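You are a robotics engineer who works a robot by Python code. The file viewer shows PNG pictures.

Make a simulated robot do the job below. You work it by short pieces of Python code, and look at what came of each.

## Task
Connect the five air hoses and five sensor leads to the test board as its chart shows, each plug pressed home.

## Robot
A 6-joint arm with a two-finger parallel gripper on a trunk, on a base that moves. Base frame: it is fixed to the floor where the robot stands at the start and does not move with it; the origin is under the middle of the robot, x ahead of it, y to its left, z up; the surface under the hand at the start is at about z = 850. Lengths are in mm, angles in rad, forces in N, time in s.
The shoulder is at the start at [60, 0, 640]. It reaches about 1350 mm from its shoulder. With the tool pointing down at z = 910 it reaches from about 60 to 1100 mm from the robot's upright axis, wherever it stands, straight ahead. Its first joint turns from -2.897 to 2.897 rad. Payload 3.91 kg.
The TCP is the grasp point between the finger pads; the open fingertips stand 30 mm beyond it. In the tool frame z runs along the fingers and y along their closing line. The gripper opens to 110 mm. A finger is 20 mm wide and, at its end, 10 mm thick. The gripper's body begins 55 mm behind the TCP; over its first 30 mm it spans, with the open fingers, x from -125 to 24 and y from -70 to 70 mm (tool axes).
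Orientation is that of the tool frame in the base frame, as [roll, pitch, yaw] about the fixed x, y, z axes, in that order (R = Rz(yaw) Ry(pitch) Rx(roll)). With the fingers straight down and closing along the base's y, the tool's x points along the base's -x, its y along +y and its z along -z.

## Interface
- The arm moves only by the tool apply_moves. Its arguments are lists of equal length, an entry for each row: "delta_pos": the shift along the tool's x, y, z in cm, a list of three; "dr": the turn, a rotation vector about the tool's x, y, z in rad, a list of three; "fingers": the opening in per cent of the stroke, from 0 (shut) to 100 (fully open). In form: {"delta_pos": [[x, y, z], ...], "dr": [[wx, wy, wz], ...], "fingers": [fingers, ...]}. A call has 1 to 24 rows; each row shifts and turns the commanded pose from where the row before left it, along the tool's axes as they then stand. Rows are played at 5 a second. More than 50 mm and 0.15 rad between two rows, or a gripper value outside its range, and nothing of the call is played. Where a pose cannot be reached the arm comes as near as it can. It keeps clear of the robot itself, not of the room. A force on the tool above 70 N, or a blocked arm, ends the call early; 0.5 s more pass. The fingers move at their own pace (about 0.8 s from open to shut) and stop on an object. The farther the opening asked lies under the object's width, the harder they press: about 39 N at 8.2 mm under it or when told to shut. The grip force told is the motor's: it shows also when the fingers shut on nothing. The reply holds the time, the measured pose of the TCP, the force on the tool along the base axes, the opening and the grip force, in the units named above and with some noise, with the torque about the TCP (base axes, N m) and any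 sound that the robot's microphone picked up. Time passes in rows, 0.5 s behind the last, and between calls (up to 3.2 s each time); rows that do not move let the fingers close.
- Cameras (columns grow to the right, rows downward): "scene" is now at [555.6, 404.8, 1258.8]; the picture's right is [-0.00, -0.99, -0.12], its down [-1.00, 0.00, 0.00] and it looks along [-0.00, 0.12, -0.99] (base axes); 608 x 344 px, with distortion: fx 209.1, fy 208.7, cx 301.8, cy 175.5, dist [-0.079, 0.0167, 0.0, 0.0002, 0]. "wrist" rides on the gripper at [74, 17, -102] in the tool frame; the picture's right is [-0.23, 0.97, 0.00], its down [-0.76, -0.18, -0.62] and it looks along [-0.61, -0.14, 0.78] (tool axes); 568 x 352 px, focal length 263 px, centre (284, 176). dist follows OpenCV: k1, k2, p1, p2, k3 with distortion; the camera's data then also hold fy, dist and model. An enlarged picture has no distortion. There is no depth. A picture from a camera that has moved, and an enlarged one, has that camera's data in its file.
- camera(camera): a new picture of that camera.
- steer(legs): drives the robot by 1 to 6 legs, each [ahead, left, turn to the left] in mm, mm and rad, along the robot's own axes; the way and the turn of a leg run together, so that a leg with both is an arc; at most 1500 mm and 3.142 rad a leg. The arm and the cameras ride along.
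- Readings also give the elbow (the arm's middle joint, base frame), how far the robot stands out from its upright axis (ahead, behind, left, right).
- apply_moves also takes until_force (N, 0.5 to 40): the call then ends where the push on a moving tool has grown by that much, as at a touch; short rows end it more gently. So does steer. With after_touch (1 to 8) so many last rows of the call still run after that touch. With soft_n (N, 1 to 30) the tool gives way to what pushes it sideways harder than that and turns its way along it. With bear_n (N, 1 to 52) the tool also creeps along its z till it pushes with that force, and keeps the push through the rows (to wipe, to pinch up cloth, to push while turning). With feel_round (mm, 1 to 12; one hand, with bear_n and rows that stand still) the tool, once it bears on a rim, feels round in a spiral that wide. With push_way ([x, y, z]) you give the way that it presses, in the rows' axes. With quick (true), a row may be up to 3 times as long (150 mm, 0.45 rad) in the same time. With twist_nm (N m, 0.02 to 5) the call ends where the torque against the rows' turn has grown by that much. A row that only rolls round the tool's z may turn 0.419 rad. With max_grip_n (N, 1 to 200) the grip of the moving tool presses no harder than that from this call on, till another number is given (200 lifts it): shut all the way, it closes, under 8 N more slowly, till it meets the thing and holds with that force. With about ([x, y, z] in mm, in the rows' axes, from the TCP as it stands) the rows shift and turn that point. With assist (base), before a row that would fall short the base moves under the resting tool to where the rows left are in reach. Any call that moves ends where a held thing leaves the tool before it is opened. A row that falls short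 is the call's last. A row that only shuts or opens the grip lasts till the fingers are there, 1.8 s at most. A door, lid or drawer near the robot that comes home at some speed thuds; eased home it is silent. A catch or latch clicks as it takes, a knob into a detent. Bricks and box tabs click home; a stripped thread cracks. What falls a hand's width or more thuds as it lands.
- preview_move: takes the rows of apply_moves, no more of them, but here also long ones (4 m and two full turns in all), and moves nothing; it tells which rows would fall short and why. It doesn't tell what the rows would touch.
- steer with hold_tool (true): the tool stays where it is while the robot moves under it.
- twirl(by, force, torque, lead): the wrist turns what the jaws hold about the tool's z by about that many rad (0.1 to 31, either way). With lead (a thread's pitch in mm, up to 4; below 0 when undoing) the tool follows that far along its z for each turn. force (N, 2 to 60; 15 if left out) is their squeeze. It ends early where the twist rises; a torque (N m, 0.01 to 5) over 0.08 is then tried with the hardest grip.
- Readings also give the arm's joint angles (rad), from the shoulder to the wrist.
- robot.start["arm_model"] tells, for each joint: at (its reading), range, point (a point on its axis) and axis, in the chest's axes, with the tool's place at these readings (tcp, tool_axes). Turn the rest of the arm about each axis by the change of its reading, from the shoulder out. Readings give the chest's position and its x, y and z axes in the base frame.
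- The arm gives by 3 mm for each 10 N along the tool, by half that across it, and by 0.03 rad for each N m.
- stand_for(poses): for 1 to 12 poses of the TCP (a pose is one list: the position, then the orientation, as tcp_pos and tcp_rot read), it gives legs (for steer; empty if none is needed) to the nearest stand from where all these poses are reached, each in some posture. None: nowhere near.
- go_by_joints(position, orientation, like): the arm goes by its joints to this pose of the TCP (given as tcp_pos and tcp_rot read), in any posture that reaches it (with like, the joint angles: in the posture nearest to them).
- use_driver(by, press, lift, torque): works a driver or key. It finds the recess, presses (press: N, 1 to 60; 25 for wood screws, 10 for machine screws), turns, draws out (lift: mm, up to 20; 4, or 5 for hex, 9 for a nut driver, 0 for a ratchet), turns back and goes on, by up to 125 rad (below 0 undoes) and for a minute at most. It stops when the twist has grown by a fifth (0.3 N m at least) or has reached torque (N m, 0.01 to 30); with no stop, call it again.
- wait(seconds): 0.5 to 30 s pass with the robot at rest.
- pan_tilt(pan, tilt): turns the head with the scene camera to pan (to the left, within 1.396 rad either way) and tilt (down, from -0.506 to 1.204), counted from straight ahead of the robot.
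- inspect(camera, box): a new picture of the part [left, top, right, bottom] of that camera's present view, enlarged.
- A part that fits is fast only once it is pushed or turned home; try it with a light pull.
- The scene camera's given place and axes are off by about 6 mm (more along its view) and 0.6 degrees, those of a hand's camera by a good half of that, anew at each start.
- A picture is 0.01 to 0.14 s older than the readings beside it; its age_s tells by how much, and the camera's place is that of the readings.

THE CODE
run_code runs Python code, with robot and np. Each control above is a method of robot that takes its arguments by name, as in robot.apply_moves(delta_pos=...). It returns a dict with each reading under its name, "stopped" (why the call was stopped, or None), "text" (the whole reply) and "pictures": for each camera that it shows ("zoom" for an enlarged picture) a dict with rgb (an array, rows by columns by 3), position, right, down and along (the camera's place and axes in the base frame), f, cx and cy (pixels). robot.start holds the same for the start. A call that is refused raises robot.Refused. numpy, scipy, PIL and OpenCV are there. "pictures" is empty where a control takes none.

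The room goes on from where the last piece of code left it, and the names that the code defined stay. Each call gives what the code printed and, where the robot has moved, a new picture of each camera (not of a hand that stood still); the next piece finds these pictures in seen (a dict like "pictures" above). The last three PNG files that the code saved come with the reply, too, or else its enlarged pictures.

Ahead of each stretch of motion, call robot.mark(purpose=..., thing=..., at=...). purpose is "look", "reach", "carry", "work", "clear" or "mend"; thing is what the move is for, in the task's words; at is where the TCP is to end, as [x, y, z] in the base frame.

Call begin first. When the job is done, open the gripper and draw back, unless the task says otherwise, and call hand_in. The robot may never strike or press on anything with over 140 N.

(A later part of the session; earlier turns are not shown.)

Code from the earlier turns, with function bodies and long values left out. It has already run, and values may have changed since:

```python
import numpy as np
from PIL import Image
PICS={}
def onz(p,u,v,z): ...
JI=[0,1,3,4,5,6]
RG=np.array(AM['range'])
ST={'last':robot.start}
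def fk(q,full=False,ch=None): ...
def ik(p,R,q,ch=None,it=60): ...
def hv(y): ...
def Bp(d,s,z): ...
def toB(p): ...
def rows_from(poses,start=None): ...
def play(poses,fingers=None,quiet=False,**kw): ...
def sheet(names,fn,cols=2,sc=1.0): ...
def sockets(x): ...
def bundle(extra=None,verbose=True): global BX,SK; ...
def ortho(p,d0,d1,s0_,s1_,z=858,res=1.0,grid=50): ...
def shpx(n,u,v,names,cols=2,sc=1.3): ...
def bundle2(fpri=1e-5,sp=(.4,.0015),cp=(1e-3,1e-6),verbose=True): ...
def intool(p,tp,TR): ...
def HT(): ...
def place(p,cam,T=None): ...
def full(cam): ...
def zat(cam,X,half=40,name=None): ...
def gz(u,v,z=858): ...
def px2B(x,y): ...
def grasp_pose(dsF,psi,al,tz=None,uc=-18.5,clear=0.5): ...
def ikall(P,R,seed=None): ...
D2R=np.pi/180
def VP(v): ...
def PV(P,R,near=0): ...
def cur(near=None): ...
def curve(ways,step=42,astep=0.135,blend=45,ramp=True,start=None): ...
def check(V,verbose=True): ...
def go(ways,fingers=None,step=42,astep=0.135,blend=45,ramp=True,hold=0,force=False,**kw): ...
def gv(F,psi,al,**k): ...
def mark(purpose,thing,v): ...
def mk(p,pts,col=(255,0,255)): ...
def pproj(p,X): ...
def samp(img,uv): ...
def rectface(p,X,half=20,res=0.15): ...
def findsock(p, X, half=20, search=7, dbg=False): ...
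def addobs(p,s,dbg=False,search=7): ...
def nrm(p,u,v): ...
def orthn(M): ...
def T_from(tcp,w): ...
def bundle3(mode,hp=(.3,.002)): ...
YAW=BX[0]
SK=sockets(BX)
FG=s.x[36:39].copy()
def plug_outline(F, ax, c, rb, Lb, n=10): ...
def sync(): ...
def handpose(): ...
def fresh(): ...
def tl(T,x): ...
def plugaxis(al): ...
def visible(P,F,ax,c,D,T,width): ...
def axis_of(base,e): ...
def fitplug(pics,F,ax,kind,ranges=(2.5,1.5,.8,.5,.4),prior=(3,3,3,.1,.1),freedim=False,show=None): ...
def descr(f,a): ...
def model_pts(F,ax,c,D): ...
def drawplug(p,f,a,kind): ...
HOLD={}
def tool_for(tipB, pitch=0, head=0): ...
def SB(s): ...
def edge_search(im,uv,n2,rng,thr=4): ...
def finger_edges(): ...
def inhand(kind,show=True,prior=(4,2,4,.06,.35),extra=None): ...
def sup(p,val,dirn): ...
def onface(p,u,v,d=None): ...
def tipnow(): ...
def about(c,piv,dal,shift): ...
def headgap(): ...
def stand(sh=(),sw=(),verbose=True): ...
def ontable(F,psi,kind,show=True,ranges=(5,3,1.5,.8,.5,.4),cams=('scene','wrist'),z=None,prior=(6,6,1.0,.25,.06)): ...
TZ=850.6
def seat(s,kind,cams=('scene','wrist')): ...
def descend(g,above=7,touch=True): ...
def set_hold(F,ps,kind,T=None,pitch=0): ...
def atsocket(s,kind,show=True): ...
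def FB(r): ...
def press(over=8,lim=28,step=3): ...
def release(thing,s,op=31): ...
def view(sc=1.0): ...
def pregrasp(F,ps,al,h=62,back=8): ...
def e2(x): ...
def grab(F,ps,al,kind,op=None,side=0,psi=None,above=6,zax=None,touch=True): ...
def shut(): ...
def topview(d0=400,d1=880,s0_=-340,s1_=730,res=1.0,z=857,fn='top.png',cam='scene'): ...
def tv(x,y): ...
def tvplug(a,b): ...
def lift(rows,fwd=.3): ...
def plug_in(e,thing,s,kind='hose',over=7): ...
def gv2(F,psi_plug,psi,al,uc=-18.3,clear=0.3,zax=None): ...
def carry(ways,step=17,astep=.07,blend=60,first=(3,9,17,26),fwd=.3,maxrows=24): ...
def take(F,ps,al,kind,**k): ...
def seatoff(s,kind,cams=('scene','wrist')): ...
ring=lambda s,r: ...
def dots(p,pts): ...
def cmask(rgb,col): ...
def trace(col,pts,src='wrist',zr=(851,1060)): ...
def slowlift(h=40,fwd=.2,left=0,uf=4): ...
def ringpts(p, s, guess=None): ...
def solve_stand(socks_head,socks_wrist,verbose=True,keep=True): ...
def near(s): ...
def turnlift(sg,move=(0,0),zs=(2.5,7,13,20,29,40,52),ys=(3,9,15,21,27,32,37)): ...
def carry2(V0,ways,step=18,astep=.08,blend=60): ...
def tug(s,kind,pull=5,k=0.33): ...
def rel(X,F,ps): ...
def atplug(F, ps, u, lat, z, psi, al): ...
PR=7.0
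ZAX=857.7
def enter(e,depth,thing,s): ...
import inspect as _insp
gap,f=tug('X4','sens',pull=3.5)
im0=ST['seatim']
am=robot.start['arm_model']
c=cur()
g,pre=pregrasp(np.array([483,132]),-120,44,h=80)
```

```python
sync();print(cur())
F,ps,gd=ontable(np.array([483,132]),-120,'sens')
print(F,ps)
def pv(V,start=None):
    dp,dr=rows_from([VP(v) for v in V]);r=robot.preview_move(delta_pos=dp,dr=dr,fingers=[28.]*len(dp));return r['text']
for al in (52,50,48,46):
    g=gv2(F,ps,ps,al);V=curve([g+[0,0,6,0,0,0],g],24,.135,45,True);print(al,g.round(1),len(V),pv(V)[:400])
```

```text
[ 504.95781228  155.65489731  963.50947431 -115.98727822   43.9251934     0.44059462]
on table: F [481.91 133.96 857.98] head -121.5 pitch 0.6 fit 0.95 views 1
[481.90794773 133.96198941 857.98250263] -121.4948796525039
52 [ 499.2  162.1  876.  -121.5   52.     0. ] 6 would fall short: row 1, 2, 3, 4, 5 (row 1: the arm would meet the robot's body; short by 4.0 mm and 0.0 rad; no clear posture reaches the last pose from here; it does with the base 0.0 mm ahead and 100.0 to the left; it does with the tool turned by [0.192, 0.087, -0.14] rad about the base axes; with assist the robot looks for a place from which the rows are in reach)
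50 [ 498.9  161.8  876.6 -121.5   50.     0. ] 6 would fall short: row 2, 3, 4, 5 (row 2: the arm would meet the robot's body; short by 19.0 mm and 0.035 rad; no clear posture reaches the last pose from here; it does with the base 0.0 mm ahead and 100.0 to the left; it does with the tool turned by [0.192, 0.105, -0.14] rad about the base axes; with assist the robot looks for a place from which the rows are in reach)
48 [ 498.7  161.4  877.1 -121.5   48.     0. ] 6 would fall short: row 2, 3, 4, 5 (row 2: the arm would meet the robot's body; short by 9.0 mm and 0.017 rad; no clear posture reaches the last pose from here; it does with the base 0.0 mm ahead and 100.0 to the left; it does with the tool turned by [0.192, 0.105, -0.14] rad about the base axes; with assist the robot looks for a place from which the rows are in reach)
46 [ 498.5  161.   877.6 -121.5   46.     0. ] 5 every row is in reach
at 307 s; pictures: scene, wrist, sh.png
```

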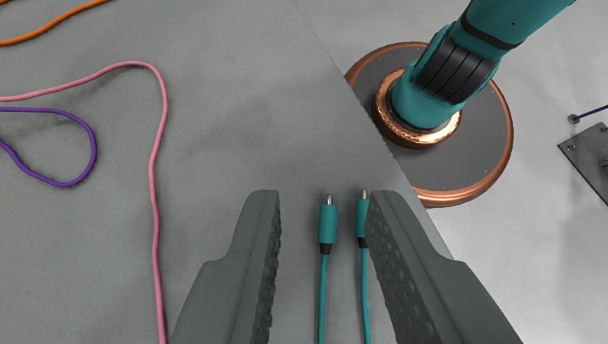

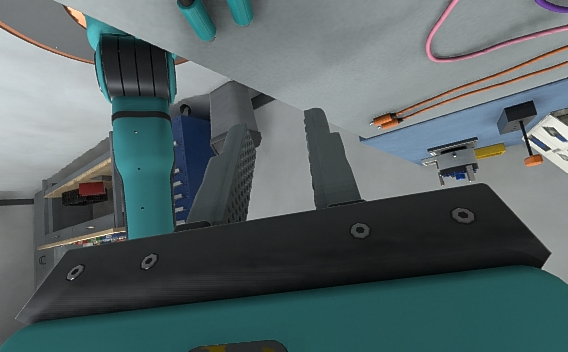

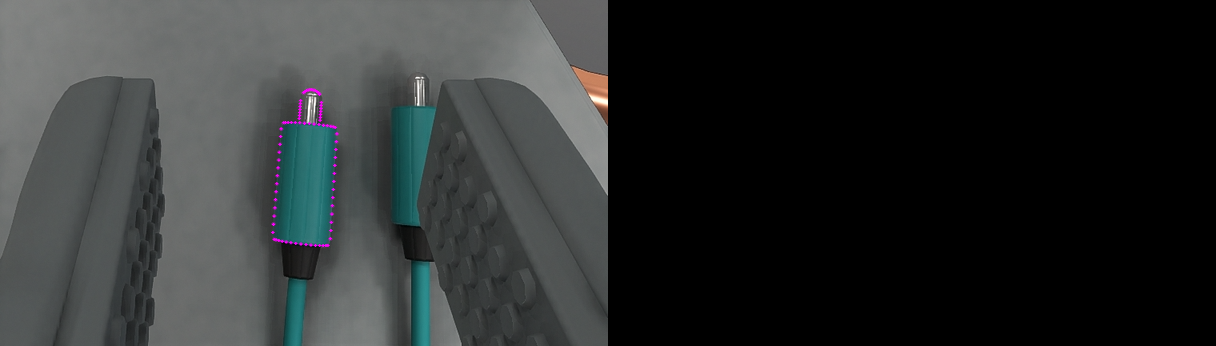

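```python
q0=np.array(ST['last']['joint angles']);print(q0)
def pvq(q):
    qs=[np.array(q0)]
    qm=q0.copy();qm[5]=1.5
    qn=q.copy();qn[5]=1.5
    path=[qm]+[qm+(qn-qm)*t for t in np.linspace(0,1,max(2,int(abs(qn[6]-qm[6])/0.5)+2))[1:]]+[q]
    p0,R0=fk(q0)[:2];poses=[fk(x)[:2] for x in path]
    dp,dr=rows_from(poses,start=(p0,R0));t=robot.preview_move(delta_pos=dp,dr=dr,fingers=[28.]*len(dp))['text'];return t
LIM={}
for q7 in (2.95,2.8,2.65,2.5,2.35,2.2,2.0,1.8):
    lo,hi=1.5,2.0
    for it in range(6):
        q=q0.copy();q[6]=q7;q[5]=(lo+hi)/2
        if 'every row' in pvq(q): lo=q[5]
        else: hi=q[5]
    LIM[q7]=lo;print(q7,round(lo,3))
Image.fromarray(full('scene')['rgb'][:8,:8]).save('sh.png')
```

```text
[-0.976  0.023  0.     1.848 -0.417  1.915  2.564]
2.95 1.766
2.8 1.812
2.65 1.883
2.5 1.961
2.35 1.992
2.2 1.992
2.0 1.992
1.8 1.992
at 307 s; pictures: scene, wrist, sh.png
```

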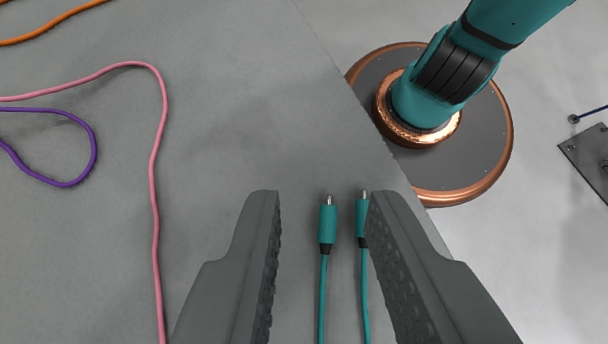

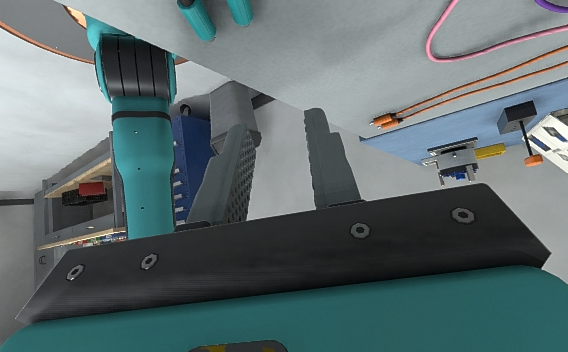

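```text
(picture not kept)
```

```python
_lx=sorted(LIM);_ly=[LIM[k] for k in _lx]
def margin(q): 
    m=min(min(q[i]-RG[i][0],RG[i][1]-q[i]) for i in JI)
    return min(m,np.interp(abs(q[6]),_lx,_ly)+(0.015 if abs(q[6])<2.35 else 0)-q[5])
def reach(v,sh,q=None):
    # follow from a neutral pose, turning the heading
    q=np.array([-0.33,0.08,0,1.86,0.22,0.35,-0.27]);a=np.array([835,-85,930,0,48,0.]);off=np.r_[sh,0,0,0,0]
    mid=np.r_[(a[:2]+v[:2])/2,1000,v[3]/2,35,0]
    for A,B_ in ((a,mid),(mid,v)):
        for t in np.linspace(0,1,9)[1:]:
            q,e=ik(*VP(A+(B_-A)*t-off),q)
    return margin(q),q
tests={'teal1':gv2(F,ps,ps,51),'teal1up':gv2(F,ps,ps+15,51)+[0,0,40,0,0,0],'or1':gv2([470,-201],-177,-177,51),'or1pre':gv2([470,-201],-177,-177,46)+[0,0,50,0,0,0],'or2':gv2([471,-244],-175,-175,51),'blk':gv2([629,688],62,62,51),
 'X5':np.array([837,-142,930,0,50,0.]),'X1':np.array([837,83,930,0,50,0.]),'HIGH':np.array([837,-168,1055,0,42,0.]),'HOME':np.array([837,119,1055,0,42,0.]),'pur2':gv2([857,-247],-57,-35,48)}
for sh in [(0,0),(0,100),(0,200),(0,300),(40,150),(40,250),(-100,100),(-100,250)]:
    print(sh,{k:(round(float(reach(v,np.array(sh,float))[0]),2),round(float(reach(v,np.array(sh,float))[1][5]),2)) for k,v in tests.items()})
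f_=full('scene')
for px in [(560,145),(607,205),(573,119),(513,130),(440,207)]:
    print(px,toB(onz(f_,px,0)).round(0))
sheet([f_['rgb']],'sh.png',1,2)
```

```text
(0, 0) {'teal1': (-0.03, 1.89), 'teal1up': (0.09, 1.87), 'or1': (-0.13, 1.93), 'or1pre': (-0.15, 1.96), 'or2': (-0.08, 1.92), 'blk': (0.84, 0.32), 'X5': (0.72, 0.35), 'X1': (0.72, 0.34), 'HIGH': (0.99, 0.75), 'HOME': (0.99, 0.75), 'pur2': (0.72, 0.45)}
(0, 100) {'teal1': (0.1, 1.82), 'teal1up': (0.2, 1.79), 'or1': (-0.05, 1.91), 'or1pre': (-0.05, 1.93), 'or2': (0.01, 1.88), 'blk': (0.69, 0.35), 'X5': (0.77, 0.43), 'X1': (0.7, 0.31), 'HIGH': (1.05, 0.8), 'HOME': (0.96, 0.72), 'pur2': (0.77, 0.38)}
(0, 200) {'teal1': (0.23, 1.74), 'teal1up': (0.32, 1.68), 'or1': (0.04, 1.88), 'or1pre': (0.04, 1.9), 'or2': (0.1, 1.86), 'blk': (0.57, 0.43), 'X5': (0.86, 0.53), 'X1': (0.71, 0.34), 'HIGH': (1.14, 0.86), 'HOME': (0.97, 0.72), 'pur2': (0.85, 0.34)}
(0, 300) {'teal1': (0.37, 1.64), 'teal1up': (0.44, 1.56), 'or1': (0.1, 1.86), 'or1pre': (0.1, 1.88), 'or2': (0.14, 1.84), 'blk': (0.48, 0.53), 'X5': (0.97, 0.63), 'X1': (0.76, 0.41), 'HIGH': (1.06, 0.95), 'HOME': (1.0, 0.75), 'pur2': (0.96, 0.35)}
(40, 150) {'teal1': (0.15, 1.79), 'teal1up': (0.24, 1.76), 'or1': (0.03, 1.87), 'or1pre': (0.03, 1.89), 'or2': (0.09, 1.84), 'blk': (0.57, 0.35), 'X5': (0.74, 0.48), 'X1': (0.63, 0.31), 'HIGH': (1.02, 0.82), 'HOME': (0.88, 0.71), 'pur2': (0.73, 0.33)}
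(40, 250) {'teal1': (0.29, 1.69), 'teal1up': (0.37, 1.64), 'or1': (0.12, 1.84), 'or1pre': (0.11, 1.86), 'or2': (0.16, 1.82), 'blk': (0.46, 0.44), 'X5': (0.83, 0.58), 'X1': (0.66, 0.37), 'HIGH': (1.11, 0.9), 'HOME': (0.9, 0.73), 'pur2': (0.83, 0.31)}
(-100, 100) {'teal1': (0.12, 1.82), 'teal1up': (0.24, 1.76), 'or1': (-0.13, 1.98), 'or1pre': (-0.13, 1.99), 'or2': (-0.08, 1.96), 'blk': (0.86, 0.44), 'X5': (0.98, 0.45), 'X1': (0.91, 0.36), 'HIGH': (1.17, 0.84), 'HOME': (1.18, 0.77), 'pur2': (0.99, 0.45)}
(-100, 250) {'teal1': (0.29, 1.7), 'teal1up': (0.4, 1.61), 'or1': (-0.03, 1.96), 'or1pre': (-0.02, 1.97), 'or2': (0.02, 1.94), 'blk': (0.69, 0.55), 'X5': (1.12, 0.59), 'X1': (0.94, 0.4), 'HIGH': (1.06, 0.95), 'HOME': (1.2, 0.78), 'pur2': (1.12, 0.42)}
Traceback (most recent call last):
  File "code119", line 19, in <module>
    print(px,toB(onz(f_,px,0)).round(0))
                 ~~~^^^^^^^^^
TypeError: onz() missing 1 required positional argument: 'z'
at 307 s; pictures: none, as the robot has not moved
```

```python
f_=full('scene')
for px in [(560,145),(607,205),(573,119),(513,130),(440,207),(600,125)]:
    print(px,toB(onz(f_,px[0],px[1],0)).round(0))
print(list(PICS.keys())[:40])
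print(ST['last']['text'])
sheet([f_['rgb']],'sh.png',1,2)
```

```text
(560, 145) [-953.  393.    0.]
(607, 205) [-937.  755.    0.]
(573, 119) [-1137.   304.    -0.]
(513, 130) [-760.  201.    0.]
(440, 207) [-129.  363.   -0.]
(600, 125) [-1245.   399.     0.]
['s0', 'w0', 's1', 'z1', 'z2', 'z3', 'a_hub', 'a_lim', 'a_pre', 'a_val', 'a_val2', 'aw_val', 'aw_hub', 's2', 'w2', 'b_chart', 'b_val', 'b_up1', 'b_hub', 'b_up2', 'bw_val', 'bw_up1', 'bw_hub', 's3', 'c_val', 'c_hub', 'c_fl', 'c_fr', 'c_wh', 'c_ye', 'cw_fl', 'cw_fr', 'd_p', 'dw_p', 'd_v1', 'd_v2', 'dw_v1', 'dw_v2', 'dw_f', 'd_fl']
time_s: 306.5
tcp_pos: [394.9, 353.4, 963.4]
tcp_rot: [3.131, 0.766, 1.54]
ft_force: [0.3, -0.4, -0.6]
moment: [-0.01, -0.01, -0.01]
grip_width: 30.3
finger_force: 0.0
joint angles: [-0.976, 0.023, 0.0, 1.848, -0.417, 1.915, 2.564]
elbow: [94.0, 48.6, 1230.6]
out of reach, approached as far as the arm can: row 17 (row 17: the arm would meet the robot's body; short by 4.0 mm and 0.017 rad)
joints allow a turn about the tool's z of: [0.0, -5.061]
robot x, y, heading: [1.4, 1.8, -0.003]
stands out: [463.0, 305.0, 564.0, 305.0]
chest position: [60.9, 1.4, 639.6]
chest axes: [[1.0, 0.0, -0.0022], [0.0, 1.0, -0.0018], [0.0022, 0.0018, 1.0]]
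head pan, tilt: [0.007, 0.541]
at 307 s; pictures: sh.png
```

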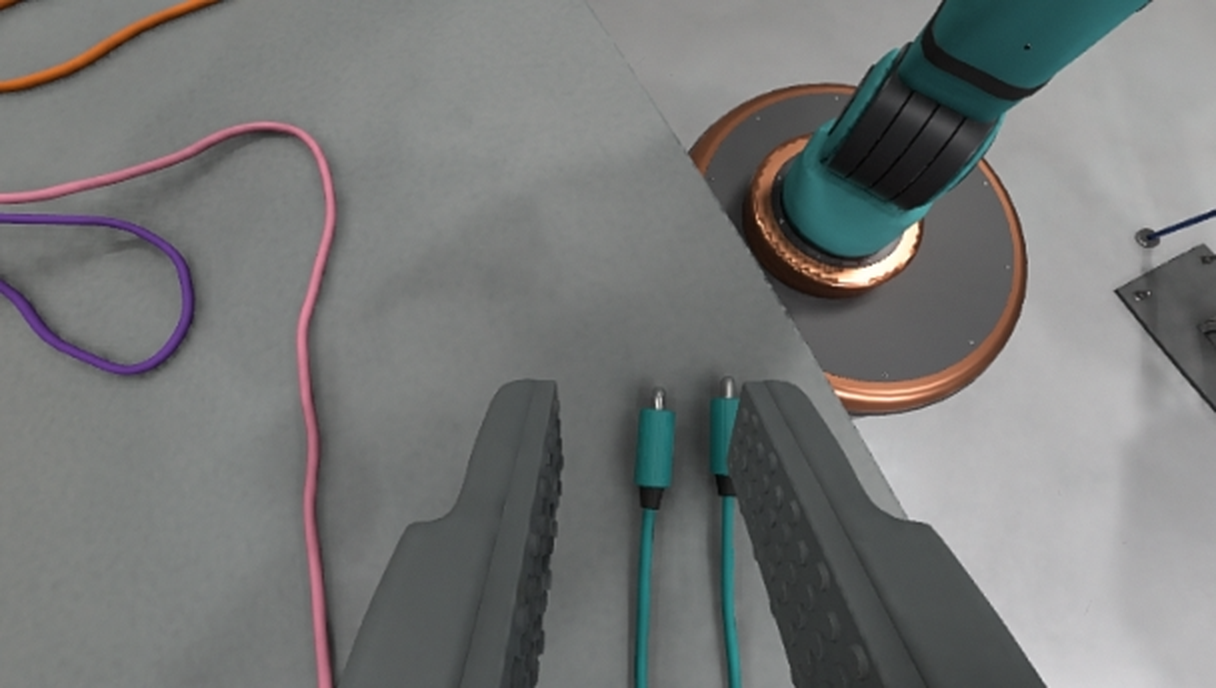

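```python
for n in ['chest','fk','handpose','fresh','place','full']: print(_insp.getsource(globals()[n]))
g=gv2(F,ps,ps,51)
mark('reach','teal sensor lead, first plug',g)
leg=Bp(30,250,0)[:2];print(leg)
r=robot.steer(legs=[[float(leg[0]),float(leg[1]),0.0]],hold_tool=True);ST['last']=r;print(r['text'])
```

```text
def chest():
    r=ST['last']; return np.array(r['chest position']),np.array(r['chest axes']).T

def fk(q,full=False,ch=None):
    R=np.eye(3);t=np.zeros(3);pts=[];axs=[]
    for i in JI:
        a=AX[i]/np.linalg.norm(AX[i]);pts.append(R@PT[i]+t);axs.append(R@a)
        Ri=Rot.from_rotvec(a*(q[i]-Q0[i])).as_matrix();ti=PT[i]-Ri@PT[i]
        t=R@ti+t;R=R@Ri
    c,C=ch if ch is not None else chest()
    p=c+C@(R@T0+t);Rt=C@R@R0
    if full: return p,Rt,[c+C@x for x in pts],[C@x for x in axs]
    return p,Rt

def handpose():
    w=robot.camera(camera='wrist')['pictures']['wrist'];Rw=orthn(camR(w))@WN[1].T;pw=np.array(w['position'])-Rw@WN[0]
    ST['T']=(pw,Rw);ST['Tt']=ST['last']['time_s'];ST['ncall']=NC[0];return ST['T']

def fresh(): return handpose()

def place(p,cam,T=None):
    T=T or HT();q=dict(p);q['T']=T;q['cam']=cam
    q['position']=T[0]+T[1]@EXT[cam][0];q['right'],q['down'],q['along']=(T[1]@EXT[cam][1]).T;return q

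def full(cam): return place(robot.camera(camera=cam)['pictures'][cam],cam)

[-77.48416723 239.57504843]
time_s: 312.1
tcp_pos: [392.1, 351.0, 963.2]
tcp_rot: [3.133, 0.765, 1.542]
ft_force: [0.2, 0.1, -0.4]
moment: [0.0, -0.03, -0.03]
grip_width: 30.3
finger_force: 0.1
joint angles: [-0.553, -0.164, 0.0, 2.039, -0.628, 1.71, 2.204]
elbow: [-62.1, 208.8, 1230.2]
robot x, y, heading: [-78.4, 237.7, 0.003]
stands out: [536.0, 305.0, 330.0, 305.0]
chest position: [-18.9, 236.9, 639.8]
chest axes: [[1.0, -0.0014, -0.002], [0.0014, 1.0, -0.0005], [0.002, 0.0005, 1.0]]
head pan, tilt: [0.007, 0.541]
at 312 s; pictures: scene, wrist
```

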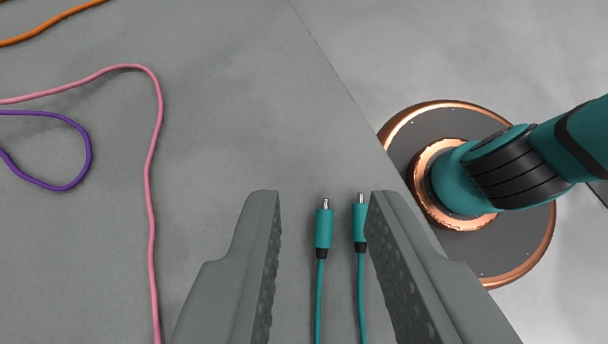

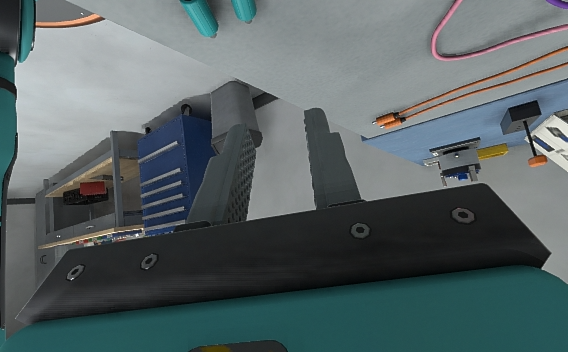

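```python
stand(verbose=False);sync()
F,ps,gd=ontable(np.array([482,134]),-121.5,'sens',show=False);i1=ST['ims']
F2,ps2,gd2=ontable(np.array([456,141]),-118,'sens',show=False);i2=ST['ims']
sheet(i1+i2,'sh.png',2)
print('lateral',(F2[:2]-F[:2])@e2(ps+90),'along',(F2[:2]-F[:2])@e2(ps), 'rear lateral',(F2[:2]-28*e2(ps2)-F[:2])@e2(ps+90))
g=gv2(F,ps,ps,51);V=curve([g+[0,0,6,0,0,0],g],24,.135,45,True);print(g.round(1),len(V),pv(V)[:400]);check(V)
print(FG,TZ,PR,ZAX)
```

```text
on table: F [482.9  133.51 857.44] head -121.7 pitch 1.2 fit 0.93 views 1
on table: F [456.17 142.07 857.43] head -119.1 pitch 0.2 fit 0.83 views 2
lateral -27.240746546759357 along 6.7425590672599105 rear lateral -28.50017290541942
[ 500.1  161.4  876.3 -121.7   51.     0. ] 6 every row is in reach
rows 6 margin 0.28 jump 0.04 err 0.0 q [-0.58 -0.06  2.15 -0.64  1.7   2.41]
[ 9.72180298  0.82758771 28.38768626] 850.6 7.0 857.7
at 312 s; pictures: scene, wrist, sh.png
```

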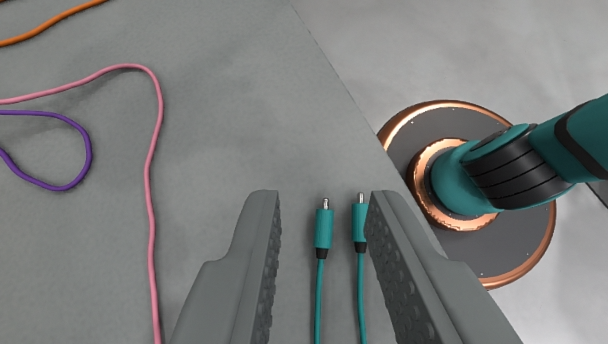

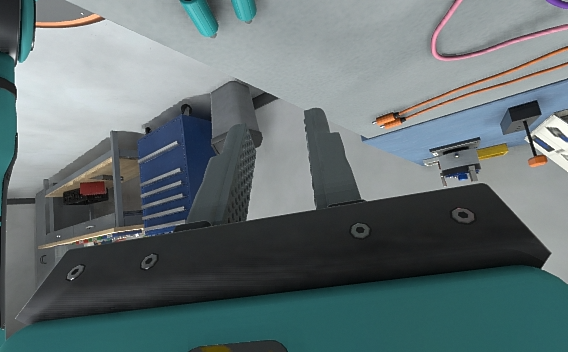

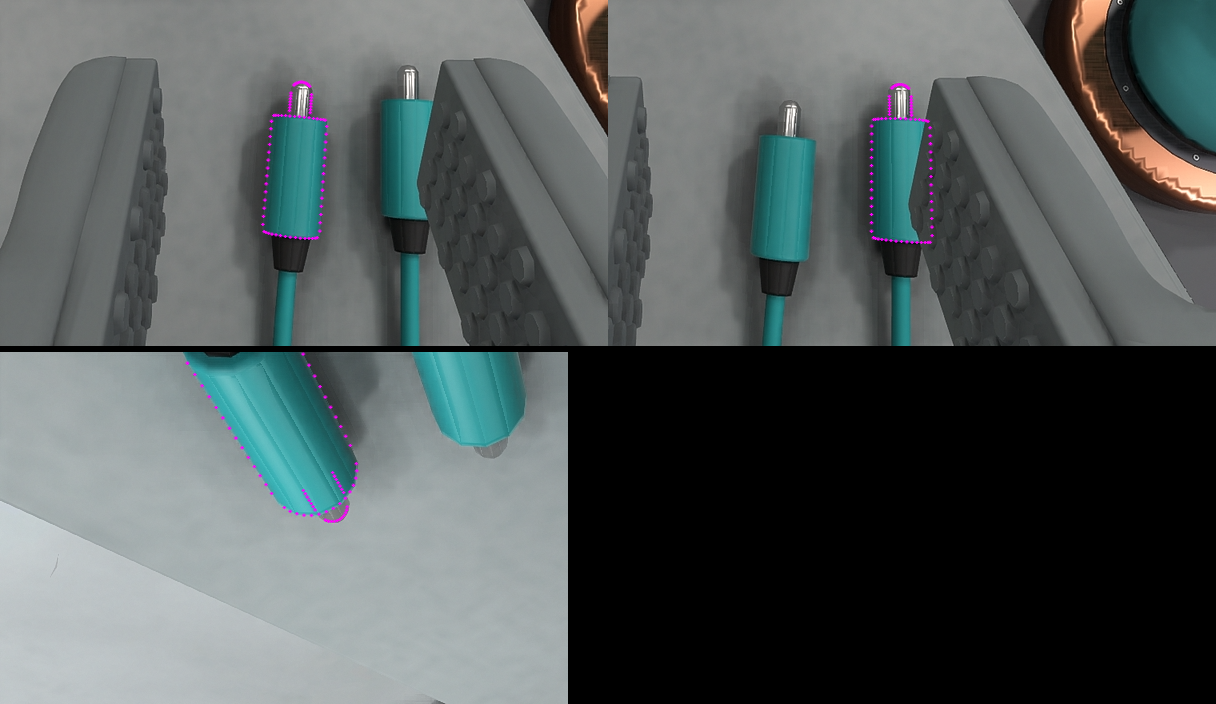

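```python
take(F,ps,52,'sens',op=24,side=4.2)
```

```text
rows 5 margin 0.27 jump 0.05 err 0.0 q [-0.58 -0.05  2.14 -0.66  1.71  2.4 ]
t 315.4 tcpB [504.  159.4 876.6] err [0.2 0.  4.1] rerr [-0.     0.006  0.   ] F(B) [ 0.7 -0.1  1.5] M [0.01, 0.0, -0.02] w 26.4 0.8 q [-0.578, -0.058, 0.0, 2.143, -0.653, 1.703, 2.405] stop stopped in row 6: the force on the tool changed by as much as was asked; the commanded pose now lies on the row's line, as far along as the tool got
   > joints allow a turn about the tool's z of: [0.524, -5.411]
   > stopped in row 6: the force on the tool changed by as much as was asked; the commanded pose now lies on the row's line, as far along as the tool got
down at [ 502.9  159.5  876.4 -121.7   51.7   -0.1] aim [ 503.8  159.4  876.  -121.7   52.     0. ]
t 316.0 tcpB [505.1 160.7 876.5] err [ 1.   1.3 -0.1] rerr [ 0.001 -0.002 -0.001] F(B) [ 0.3  0.9 -0.2] M [0.03, -0.01, -0.02] w 12.5 38.6 q [-0.576, -0.056, 0.0, 2.142, -0.653, 1.703, 2.403] stop None
   > mean force: [0.15, 0.4, 0.23]
   > joints allow a turn about the tool's z of: [0.524, -5.411]
held: F [485.   131.09 857.23] head -122.6 pitch -0.5 fit 0.88 tool [-5.95 -0.23 37.77] slant 52.2 side -0.9 tip [480.15 123.51 857.15]
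at 316 s; pictures: scene, wrist, sh.png
```

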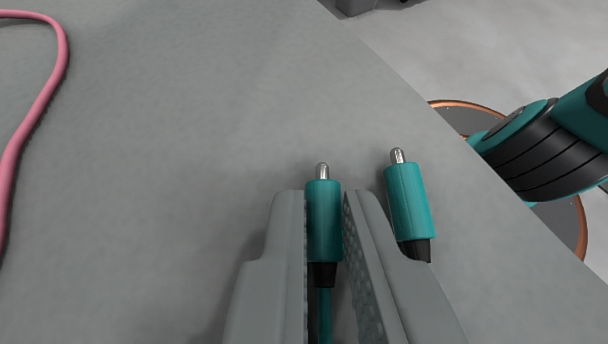

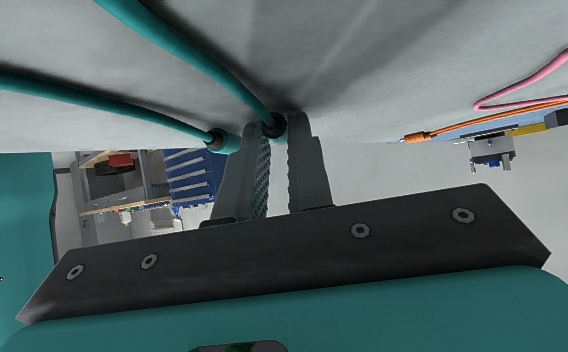

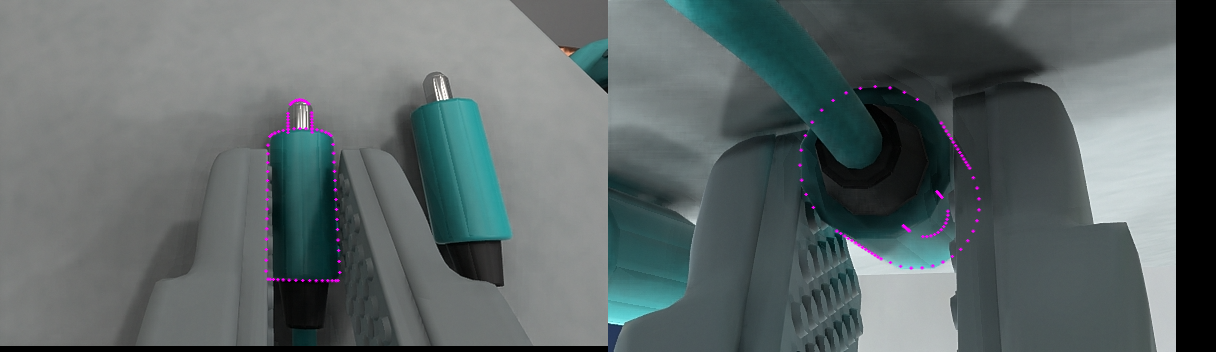

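```python
v=tool_for(SB('X5')+[-13,0,0],pitch=-1.5);print(v.round(1))
mark('carry','teal sensor lead, first plug, to X5',v)
V0=turnlift(+1,move=(0,-25))
r=carry2(V0,[[545,60,945,-62,50,0],[640,-70,950,-28,50,0],[760,-138,942,-3,50,0],v],step=20,astep=.085)
e=atsocket('X5','sens')
```

```text
[ 815.9 -142.2  930.6    0.9   50.7    0. ]
rows 31 margin 0.31 jump 0.29 err 0.0001 q [ 0.13  0.19  1.75  0.87  0.59 -1.17]
t 319.8 tcpB [590.8  -0.5 950.5] err [0.6 1.3 3.1] rerr [ 0.006 -0.006 -0.005] F(B) [0.1 0.5 0.1] M [-0.01, 0.02, -0.02] w 12.4 39.4 q [-0.166, -0.274, 0.0, 2.189, -0.813, 0.578, 1.08] stop None
   > joints allow a turn about the tool's z of: [1.92, -4.014]
t 324.2 tcpB [ 818.5 -139.5  932.7] err [2.6 2.7 2.1] rerr [ 0.002 -0.004  0.   ] F(B) [-0.8 -0.2  0.2] M [0.02, 0.02, 0.02] w 12.4 39.6 q [0.131, 0.18, 0.0, 1.752, 0.871, 0.585, -1.169] stop None
   > joints allow a turn about the tool's z of: [4.189, -1.745]
stand: dT [ 1.16 -1.85 -0.29] sd [0.11 0.11 0.16] head [-2.79 -1.16  0.53] edges 31 [('sX5', 72, 0.05), ('sX4', 53, 0.07), ('sX3', 54, 0.08), ('wX4', 51, 0.06), ('wX3', 54, 0.06), ('wX2', 43, 0.07)]
held: F [ 852.55 -141.47  914.38] head 0.4 pitch -0.7 fit 0.98 tool [-5.8   0.04 37.58] slant 51.8 side -0.3 tip [ 861.55 -141.4   914.27]
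to go [ 9.39 -0.57 -3.17] head gap [  28.9 1015.3]
at 327 s; pictures: scene, wrist, sh.png
```

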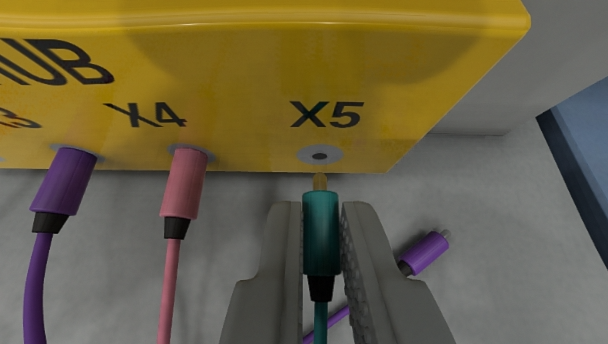

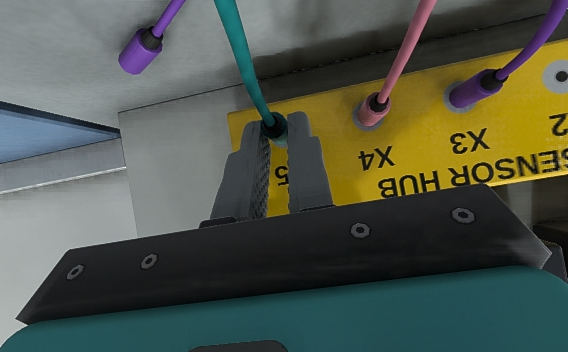

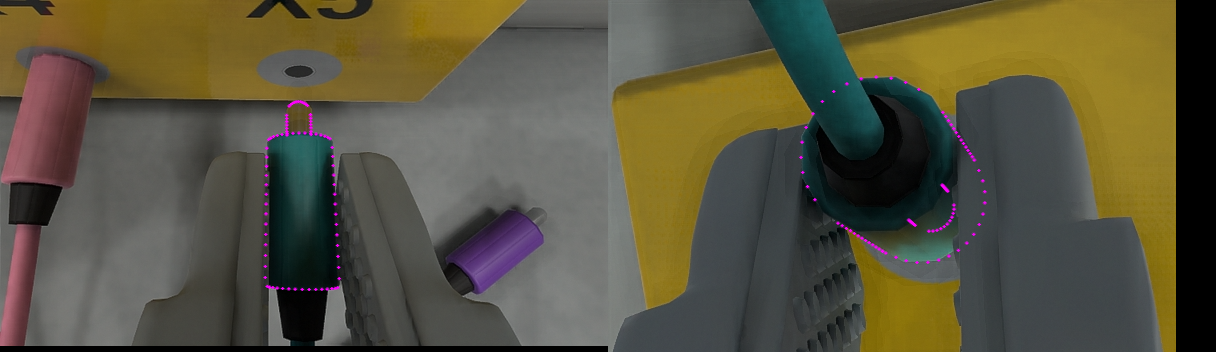

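```python
def sens_in(e,thing,s,over=6.5,dal=0,dps=0):
    sync();c=cur();tipT=HOLD['F']+HOLD['a']*9
    c0=about(c,tipT,dal,np.zeros(3))
    if dps:
        X=tl(VP(c0),tipT);c0[3]+=dps;c0[:3]=toB(X-VP(c0)[1]@tipT)
    mark('work',thing+' into '+s,c0+[e[0]+9,e[1],e[2],0,0,0])
    k0=min(2,e[0]-6);n=int(np.ceil((e[0]+9+over-k0)/2.3))
    V=[c0+[k,e[1],e[2],0,0,0] for k in np.linspace(k0,e[0]+9+over,n+1)]
    r=play([VP(v) for v in V],until_force=27)
    heard='snap' in r['text'] or 'click' in r['text']
    if not heard:
        print('NO SNAP');stand(near(s)[1:4],near(s)[1:],verbose=False);inhand('sens');return None
    gap,f=tug(s,'sens',pull=3.5);sheet([ST['seatim'],full('scene')['rgb']],'sh.png',2);return gap,f
out=sens_in(e,'teal plug','X5',dal=0.6)
```

```text
t 329.2 tcpB [ 837.8 -142.   930.8] err [-6.6  0.4  0.9] rerr [-0.001  0.014 -0.004] F(B) [-20.8   2.7  -1.9] M [-0.1, 0.37, 0.08] w 12.4 39.0 q [0.115, 0.211, 0.0, 1.716, 0.853, 0.581, -1.148] stop None
   > joints allow a turn about the tool's z of: [4.189, -1.745]
   > heard: snap
t 330.3 tcpB [ 837.7 -140.9  929.1] err [ 1.4  1.1 -0.5] rerr [ 0.005 -0.002 -0.004] F(B) [ 1.  -2.   2.3] M [0.04, -0.12, -0.08] w 12.4 38.9 q [0.117, 0.204, 0.0, 1.73, 0.885, 0.565, -1.18] stop None
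   > mean force: [0.86, -1.35, 2.81]
   > joints allow a turn about the tool's z of: [4.189, -1.745]
held: F [ 870.69 -141.86  911.26] head 0.7 pitch 0.1 fit 0.85 tool [-5.74  0.1  37.46] slant 51.6 side -0.1 tip [ 879.68 -141.75  911.28]
pull [ 1.  -2.   2.3] gap to face 0.25 refs 3
at 331 s; pictures: scene, wrist, sh.png
```

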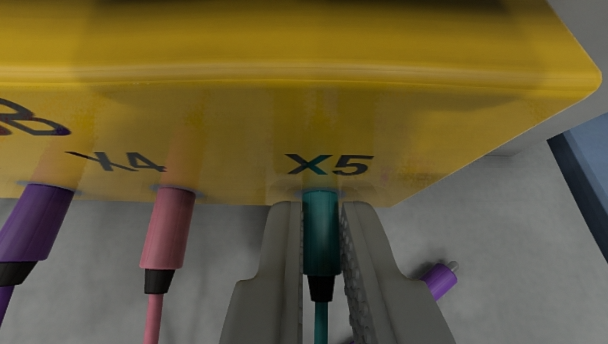

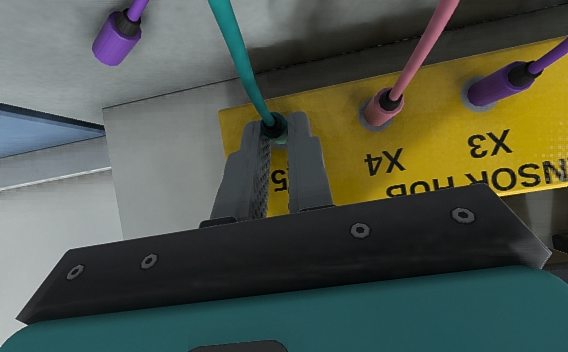

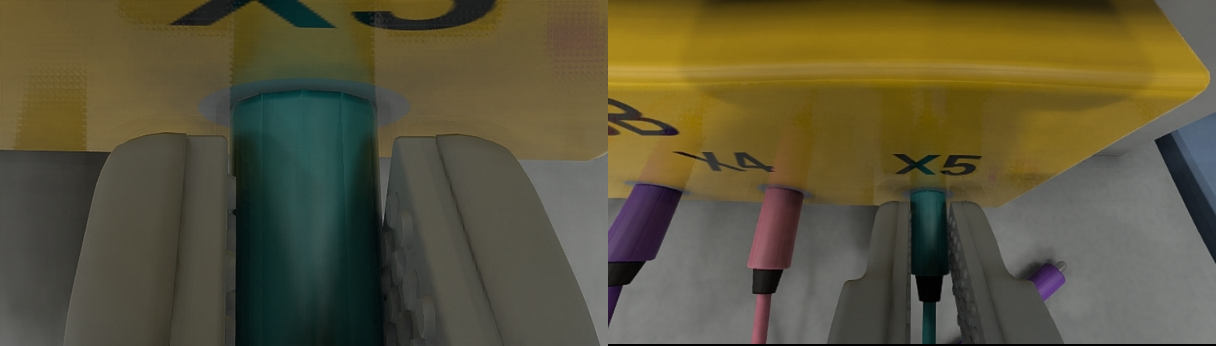

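```python
r=play([VP(cur()+[-0.6,0,0,0,0,0])]*2)
c=release('teal plug in X5','X5')
print(ST['last']['text'])
stand(near('X5')[:3],near('X5'),verbose=True)
F,ps,gd=ontable(np.array([857,-247]),-57,'sens',show=False)
sheet(ST['ims']+[zat('scene',SK['X5']-hv(YAW)*6,16)['rgb']],'sh.png',2)
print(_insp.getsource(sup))
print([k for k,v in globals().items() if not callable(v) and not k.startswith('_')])
```

```text
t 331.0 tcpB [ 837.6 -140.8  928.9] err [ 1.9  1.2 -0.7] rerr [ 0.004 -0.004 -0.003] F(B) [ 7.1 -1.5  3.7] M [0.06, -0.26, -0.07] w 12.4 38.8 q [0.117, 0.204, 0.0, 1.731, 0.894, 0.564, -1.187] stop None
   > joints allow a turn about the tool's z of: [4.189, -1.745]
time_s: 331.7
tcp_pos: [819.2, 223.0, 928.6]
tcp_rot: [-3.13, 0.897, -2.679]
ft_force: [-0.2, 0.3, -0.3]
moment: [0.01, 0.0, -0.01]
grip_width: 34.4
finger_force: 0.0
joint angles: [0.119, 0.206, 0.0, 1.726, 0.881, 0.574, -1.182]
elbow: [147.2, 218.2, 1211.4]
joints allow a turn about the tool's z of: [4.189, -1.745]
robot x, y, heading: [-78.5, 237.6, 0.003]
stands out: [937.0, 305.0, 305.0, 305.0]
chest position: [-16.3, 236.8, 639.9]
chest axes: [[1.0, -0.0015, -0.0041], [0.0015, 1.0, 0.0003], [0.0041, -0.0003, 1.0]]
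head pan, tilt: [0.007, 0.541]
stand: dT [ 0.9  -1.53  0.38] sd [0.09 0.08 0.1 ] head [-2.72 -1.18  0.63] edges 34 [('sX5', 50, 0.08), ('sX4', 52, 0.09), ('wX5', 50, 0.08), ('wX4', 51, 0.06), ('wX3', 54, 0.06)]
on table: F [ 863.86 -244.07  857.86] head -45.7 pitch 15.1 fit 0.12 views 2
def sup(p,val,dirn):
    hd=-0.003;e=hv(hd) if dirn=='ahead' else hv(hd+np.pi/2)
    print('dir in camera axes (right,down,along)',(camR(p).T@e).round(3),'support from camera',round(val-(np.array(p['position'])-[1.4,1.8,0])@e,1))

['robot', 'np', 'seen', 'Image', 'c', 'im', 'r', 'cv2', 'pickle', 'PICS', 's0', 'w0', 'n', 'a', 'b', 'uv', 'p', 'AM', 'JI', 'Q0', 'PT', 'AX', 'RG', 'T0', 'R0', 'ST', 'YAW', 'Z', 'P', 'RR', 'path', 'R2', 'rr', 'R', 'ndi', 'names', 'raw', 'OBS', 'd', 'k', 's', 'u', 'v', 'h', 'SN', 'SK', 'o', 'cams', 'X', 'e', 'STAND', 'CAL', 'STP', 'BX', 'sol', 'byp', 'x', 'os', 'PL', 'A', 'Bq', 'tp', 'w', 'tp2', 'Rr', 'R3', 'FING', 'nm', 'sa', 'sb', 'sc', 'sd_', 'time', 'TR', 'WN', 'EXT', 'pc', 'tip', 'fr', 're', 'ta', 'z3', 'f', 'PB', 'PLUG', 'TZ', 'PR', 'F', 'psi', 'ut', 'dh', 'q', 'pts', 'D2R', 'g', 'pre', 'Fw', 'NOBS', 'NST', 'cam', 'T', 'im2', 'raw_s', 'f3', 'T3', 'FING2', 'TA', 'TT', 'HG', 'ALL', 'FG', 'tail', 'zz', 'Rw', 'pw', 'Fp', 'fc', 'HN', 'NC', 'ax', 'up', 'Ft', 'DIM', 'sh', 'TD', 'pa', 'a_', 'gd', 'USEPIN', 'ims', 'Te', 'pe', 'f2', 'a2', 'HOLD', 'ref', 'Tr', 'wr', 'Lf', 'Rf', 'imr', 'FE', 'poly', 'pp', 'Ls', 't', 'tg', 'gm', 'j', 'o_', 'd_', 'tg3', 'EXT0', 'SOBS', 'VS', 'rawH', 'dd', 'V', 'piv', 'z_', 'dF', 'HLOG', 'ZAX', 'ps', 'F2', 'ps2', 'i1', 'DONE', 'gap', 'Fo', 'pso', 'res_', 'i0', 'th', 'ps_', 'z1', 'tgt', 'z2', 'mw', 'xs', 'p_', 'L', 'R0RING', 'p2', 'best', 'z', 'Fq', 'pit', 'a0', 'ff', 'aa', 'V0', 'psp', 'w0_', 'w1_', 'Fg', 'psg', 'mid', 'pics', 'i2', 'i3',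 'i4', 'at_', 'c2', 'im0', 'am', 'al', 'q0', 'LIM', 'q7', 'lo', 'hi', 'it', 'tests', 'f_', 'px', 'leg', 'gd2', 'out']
at 332 s; pictures: scene, wrist, sh.png
```

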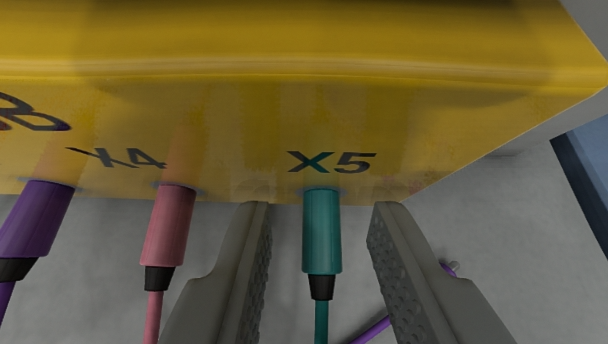

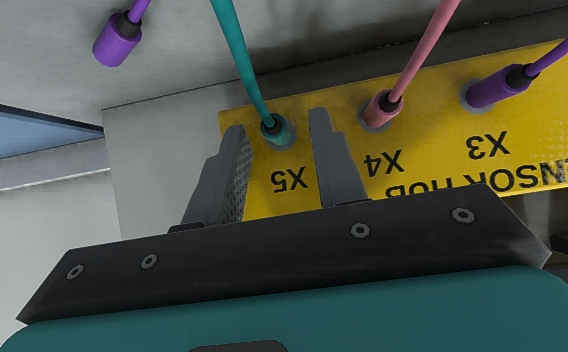

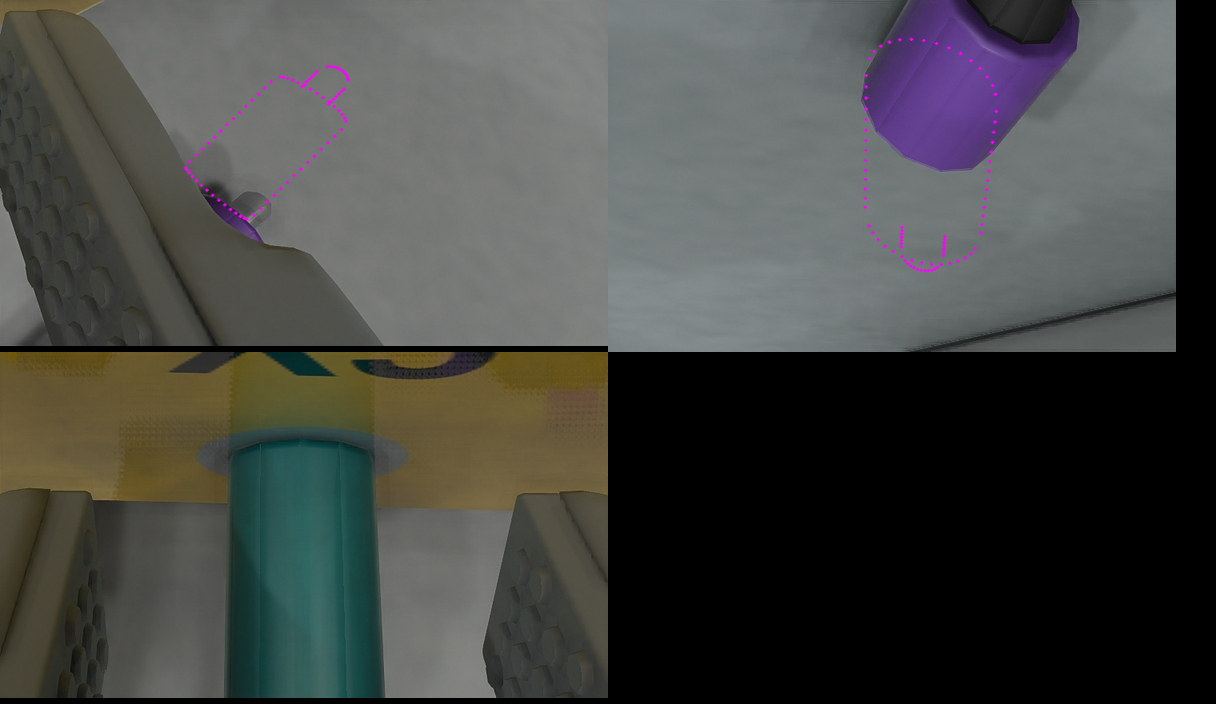

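```python
w=full('wrist');A=toB(onz(w,110,54,ZAX));Bq=toB(onz(w,125,25,ZAX));print(A,Bq,np.arctan2(*(A-Bq)[1::-1])/D2R, toB(onz(full('scene'),453,266,ZAX)))
F,ps,gd=ontable(A[:2],np.arctan2(*(A-Bq)[1::-1])/D2R,'sens',show=False,cams=('wrist',))
im=ortho(w,700,930,-340,0,z=854,res=.6)
sheet(ST['ims']+[im],'sh.png',2)
```

```text
[ 839.91577459 -220.71858516  857.7       ] [ 822.22009832 -197.87686552  857.7       ] -52.23474865208168 [ 842.48996334 -226.23581207  857.7       ]
on table: F [ 838.45 -220.93  858.4 ] head -55.4 pitch -1.2 fit 1.0 views 1
at 332 s; pictures: sh.png
```

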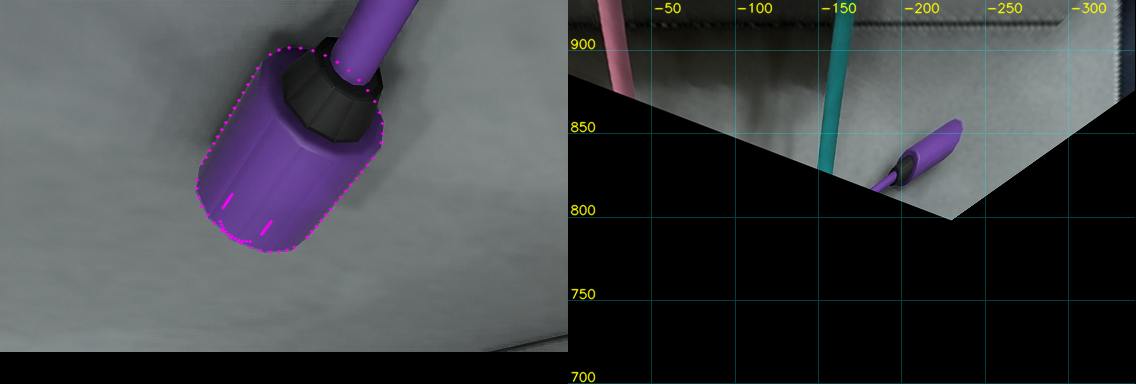

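```python
g=gv2(F,ps,-33,48);pre=g+[-9,5,38,0,0,0];print(g.round(1),pre.round(1))
mark('reach','purple sensor lead, second plug',g)
r=go([c+[-32,0,36,0,0,0],[800,-190,955,-20,49,0],pre],fingers=34,step=32,blend=25)
stand(['X5','X4'],['X5','X4','X3'],verbose=True)
F,ps,gd=ontable(F[:2],ps,'sens')
```

```text
[ 816.4 -198.3  877.1  -33.    48.     0. ] [ 807.4 -193.3  915.1  -33.    48.     0. ]
rows 7 margin 0.8 jump 0.33 err 0.0 q [ 0.07  0.19  1.76 -0.15  0.36  0.19]
t 333.7 tcpB [ 807.1 -191.3  915.7] err [-0.3  2.   0.6] rerr [ 0.004  0.002 -0.009] F(B) [0.6 0.3 0.1] M [0.0, 0.0, 0.03] w 37.7 0.1 q [0.073, 0.187, 0.0, 1.759, -0.154, 0.36, 0.182] stop None
   > joints allow a turn about the tool's z of: [2.793, -3.142]
stand: dT [-1.42 -0.71  0.63] sd [0.24 0.13 0.18] head [-3.76 -0.52  0.36] edges 30 [('sX5', 54, 0.06), ('wX5', 51, 0.05)]
on table: F [ 839.06 -221.56  858.05] head -56.6 pitch 0.4 fit 0.96 views 2
at 334 s; pictures: scene, wrist, sh.png
```

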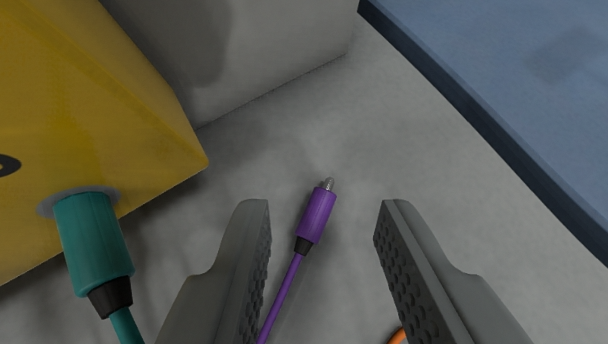

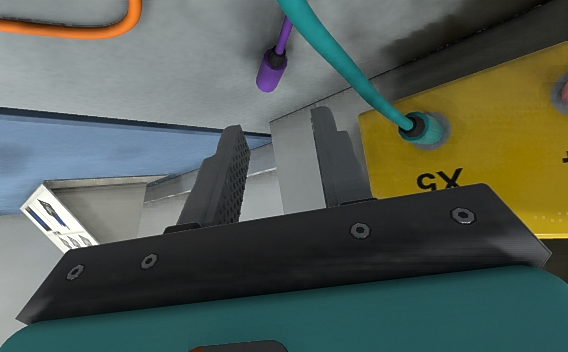

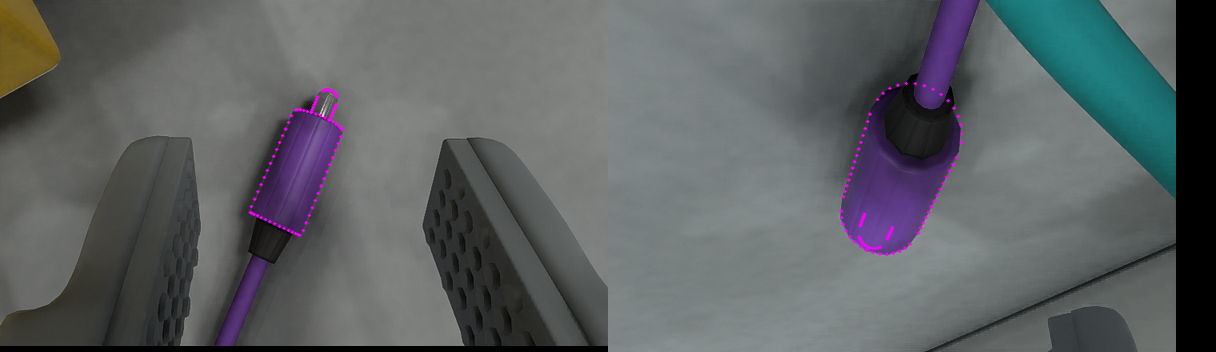

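```python
take(F,ps,48,'sens',op=32,psi=-35)
```

```text
rows 3 margin 0.79 jump 0.08 err 0.0 q [ 0.06  0.23  1.78 -0.28  0.31  0.34]
t 336.4 tcpB [ 815.2 -194.6  878.3] err [-2.5  3.7  4.7] rerr [-0.002  0.002 -0.001] F(B) [0.2 0.9 2.2] M [-0.01, -0.03, 0.01] w 35.6 0.0 q [0.065, 0.222, 0.0, 1.785, -0.274, 0.309, 0.337] stop stopped in row 5: the force on the tool changed by as much as was asked; the commanded pose now lies on the row's line, as far along as the tool got
   > joints allow a turn about the tool's z of: [2.618, -3.316]
   > stopped in row 5: the force on the tool changed by as much as was asked; the commanded pose now lies on the row's line, as far along as the tool got
down at [ 815.7 -194.4  877.2  -34.9   47.9    0. ] aim [ 817.6 -198.3  877.1  -35.    48.     0. ]
t 336.9 tcpB [ 815.6 -194.9  878.4] err [ 0.4 -0.3  0.1] rerr [0.002 0.002 0.001] F(B) [-1.2  0.5  2.7] M [-0.02, 0.0, 0.0] w 12.1 38.9 q [0.065, 0.222, 0.0, 1.784, -0.271, 0.311, 0.333] stop None
   > mean force: [-0.72, -0.08, 2.17]
   > joints allow a turn about the tool's z of: [2.618, -3.316]
held: F [ 845.14 -215.31  858.25] head -35.3 pitch 1.6 fit 0.59 tool [-9.77 -0.27 39.16] slant 46.2 side -0.4 tip [ 852.48 -220.51  858.5 ]
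Traceback (most recent call last):
  File "code129", line 1, in <module>
    take(F,ps,48,'sens',op=32,psi=-35)
    ~~~~^^^^^^^^^^^^^^^^^^^^^^^^^^^^^^
  File "code63", line 13, in take
    _=shut();assert HOLD['fit']>.6,'poor fit';sync()
                    ^^^^^^^^^^^^^^
AssertionError: poor fit
at 337 s; pictures: scene, wrist, sh.png
```

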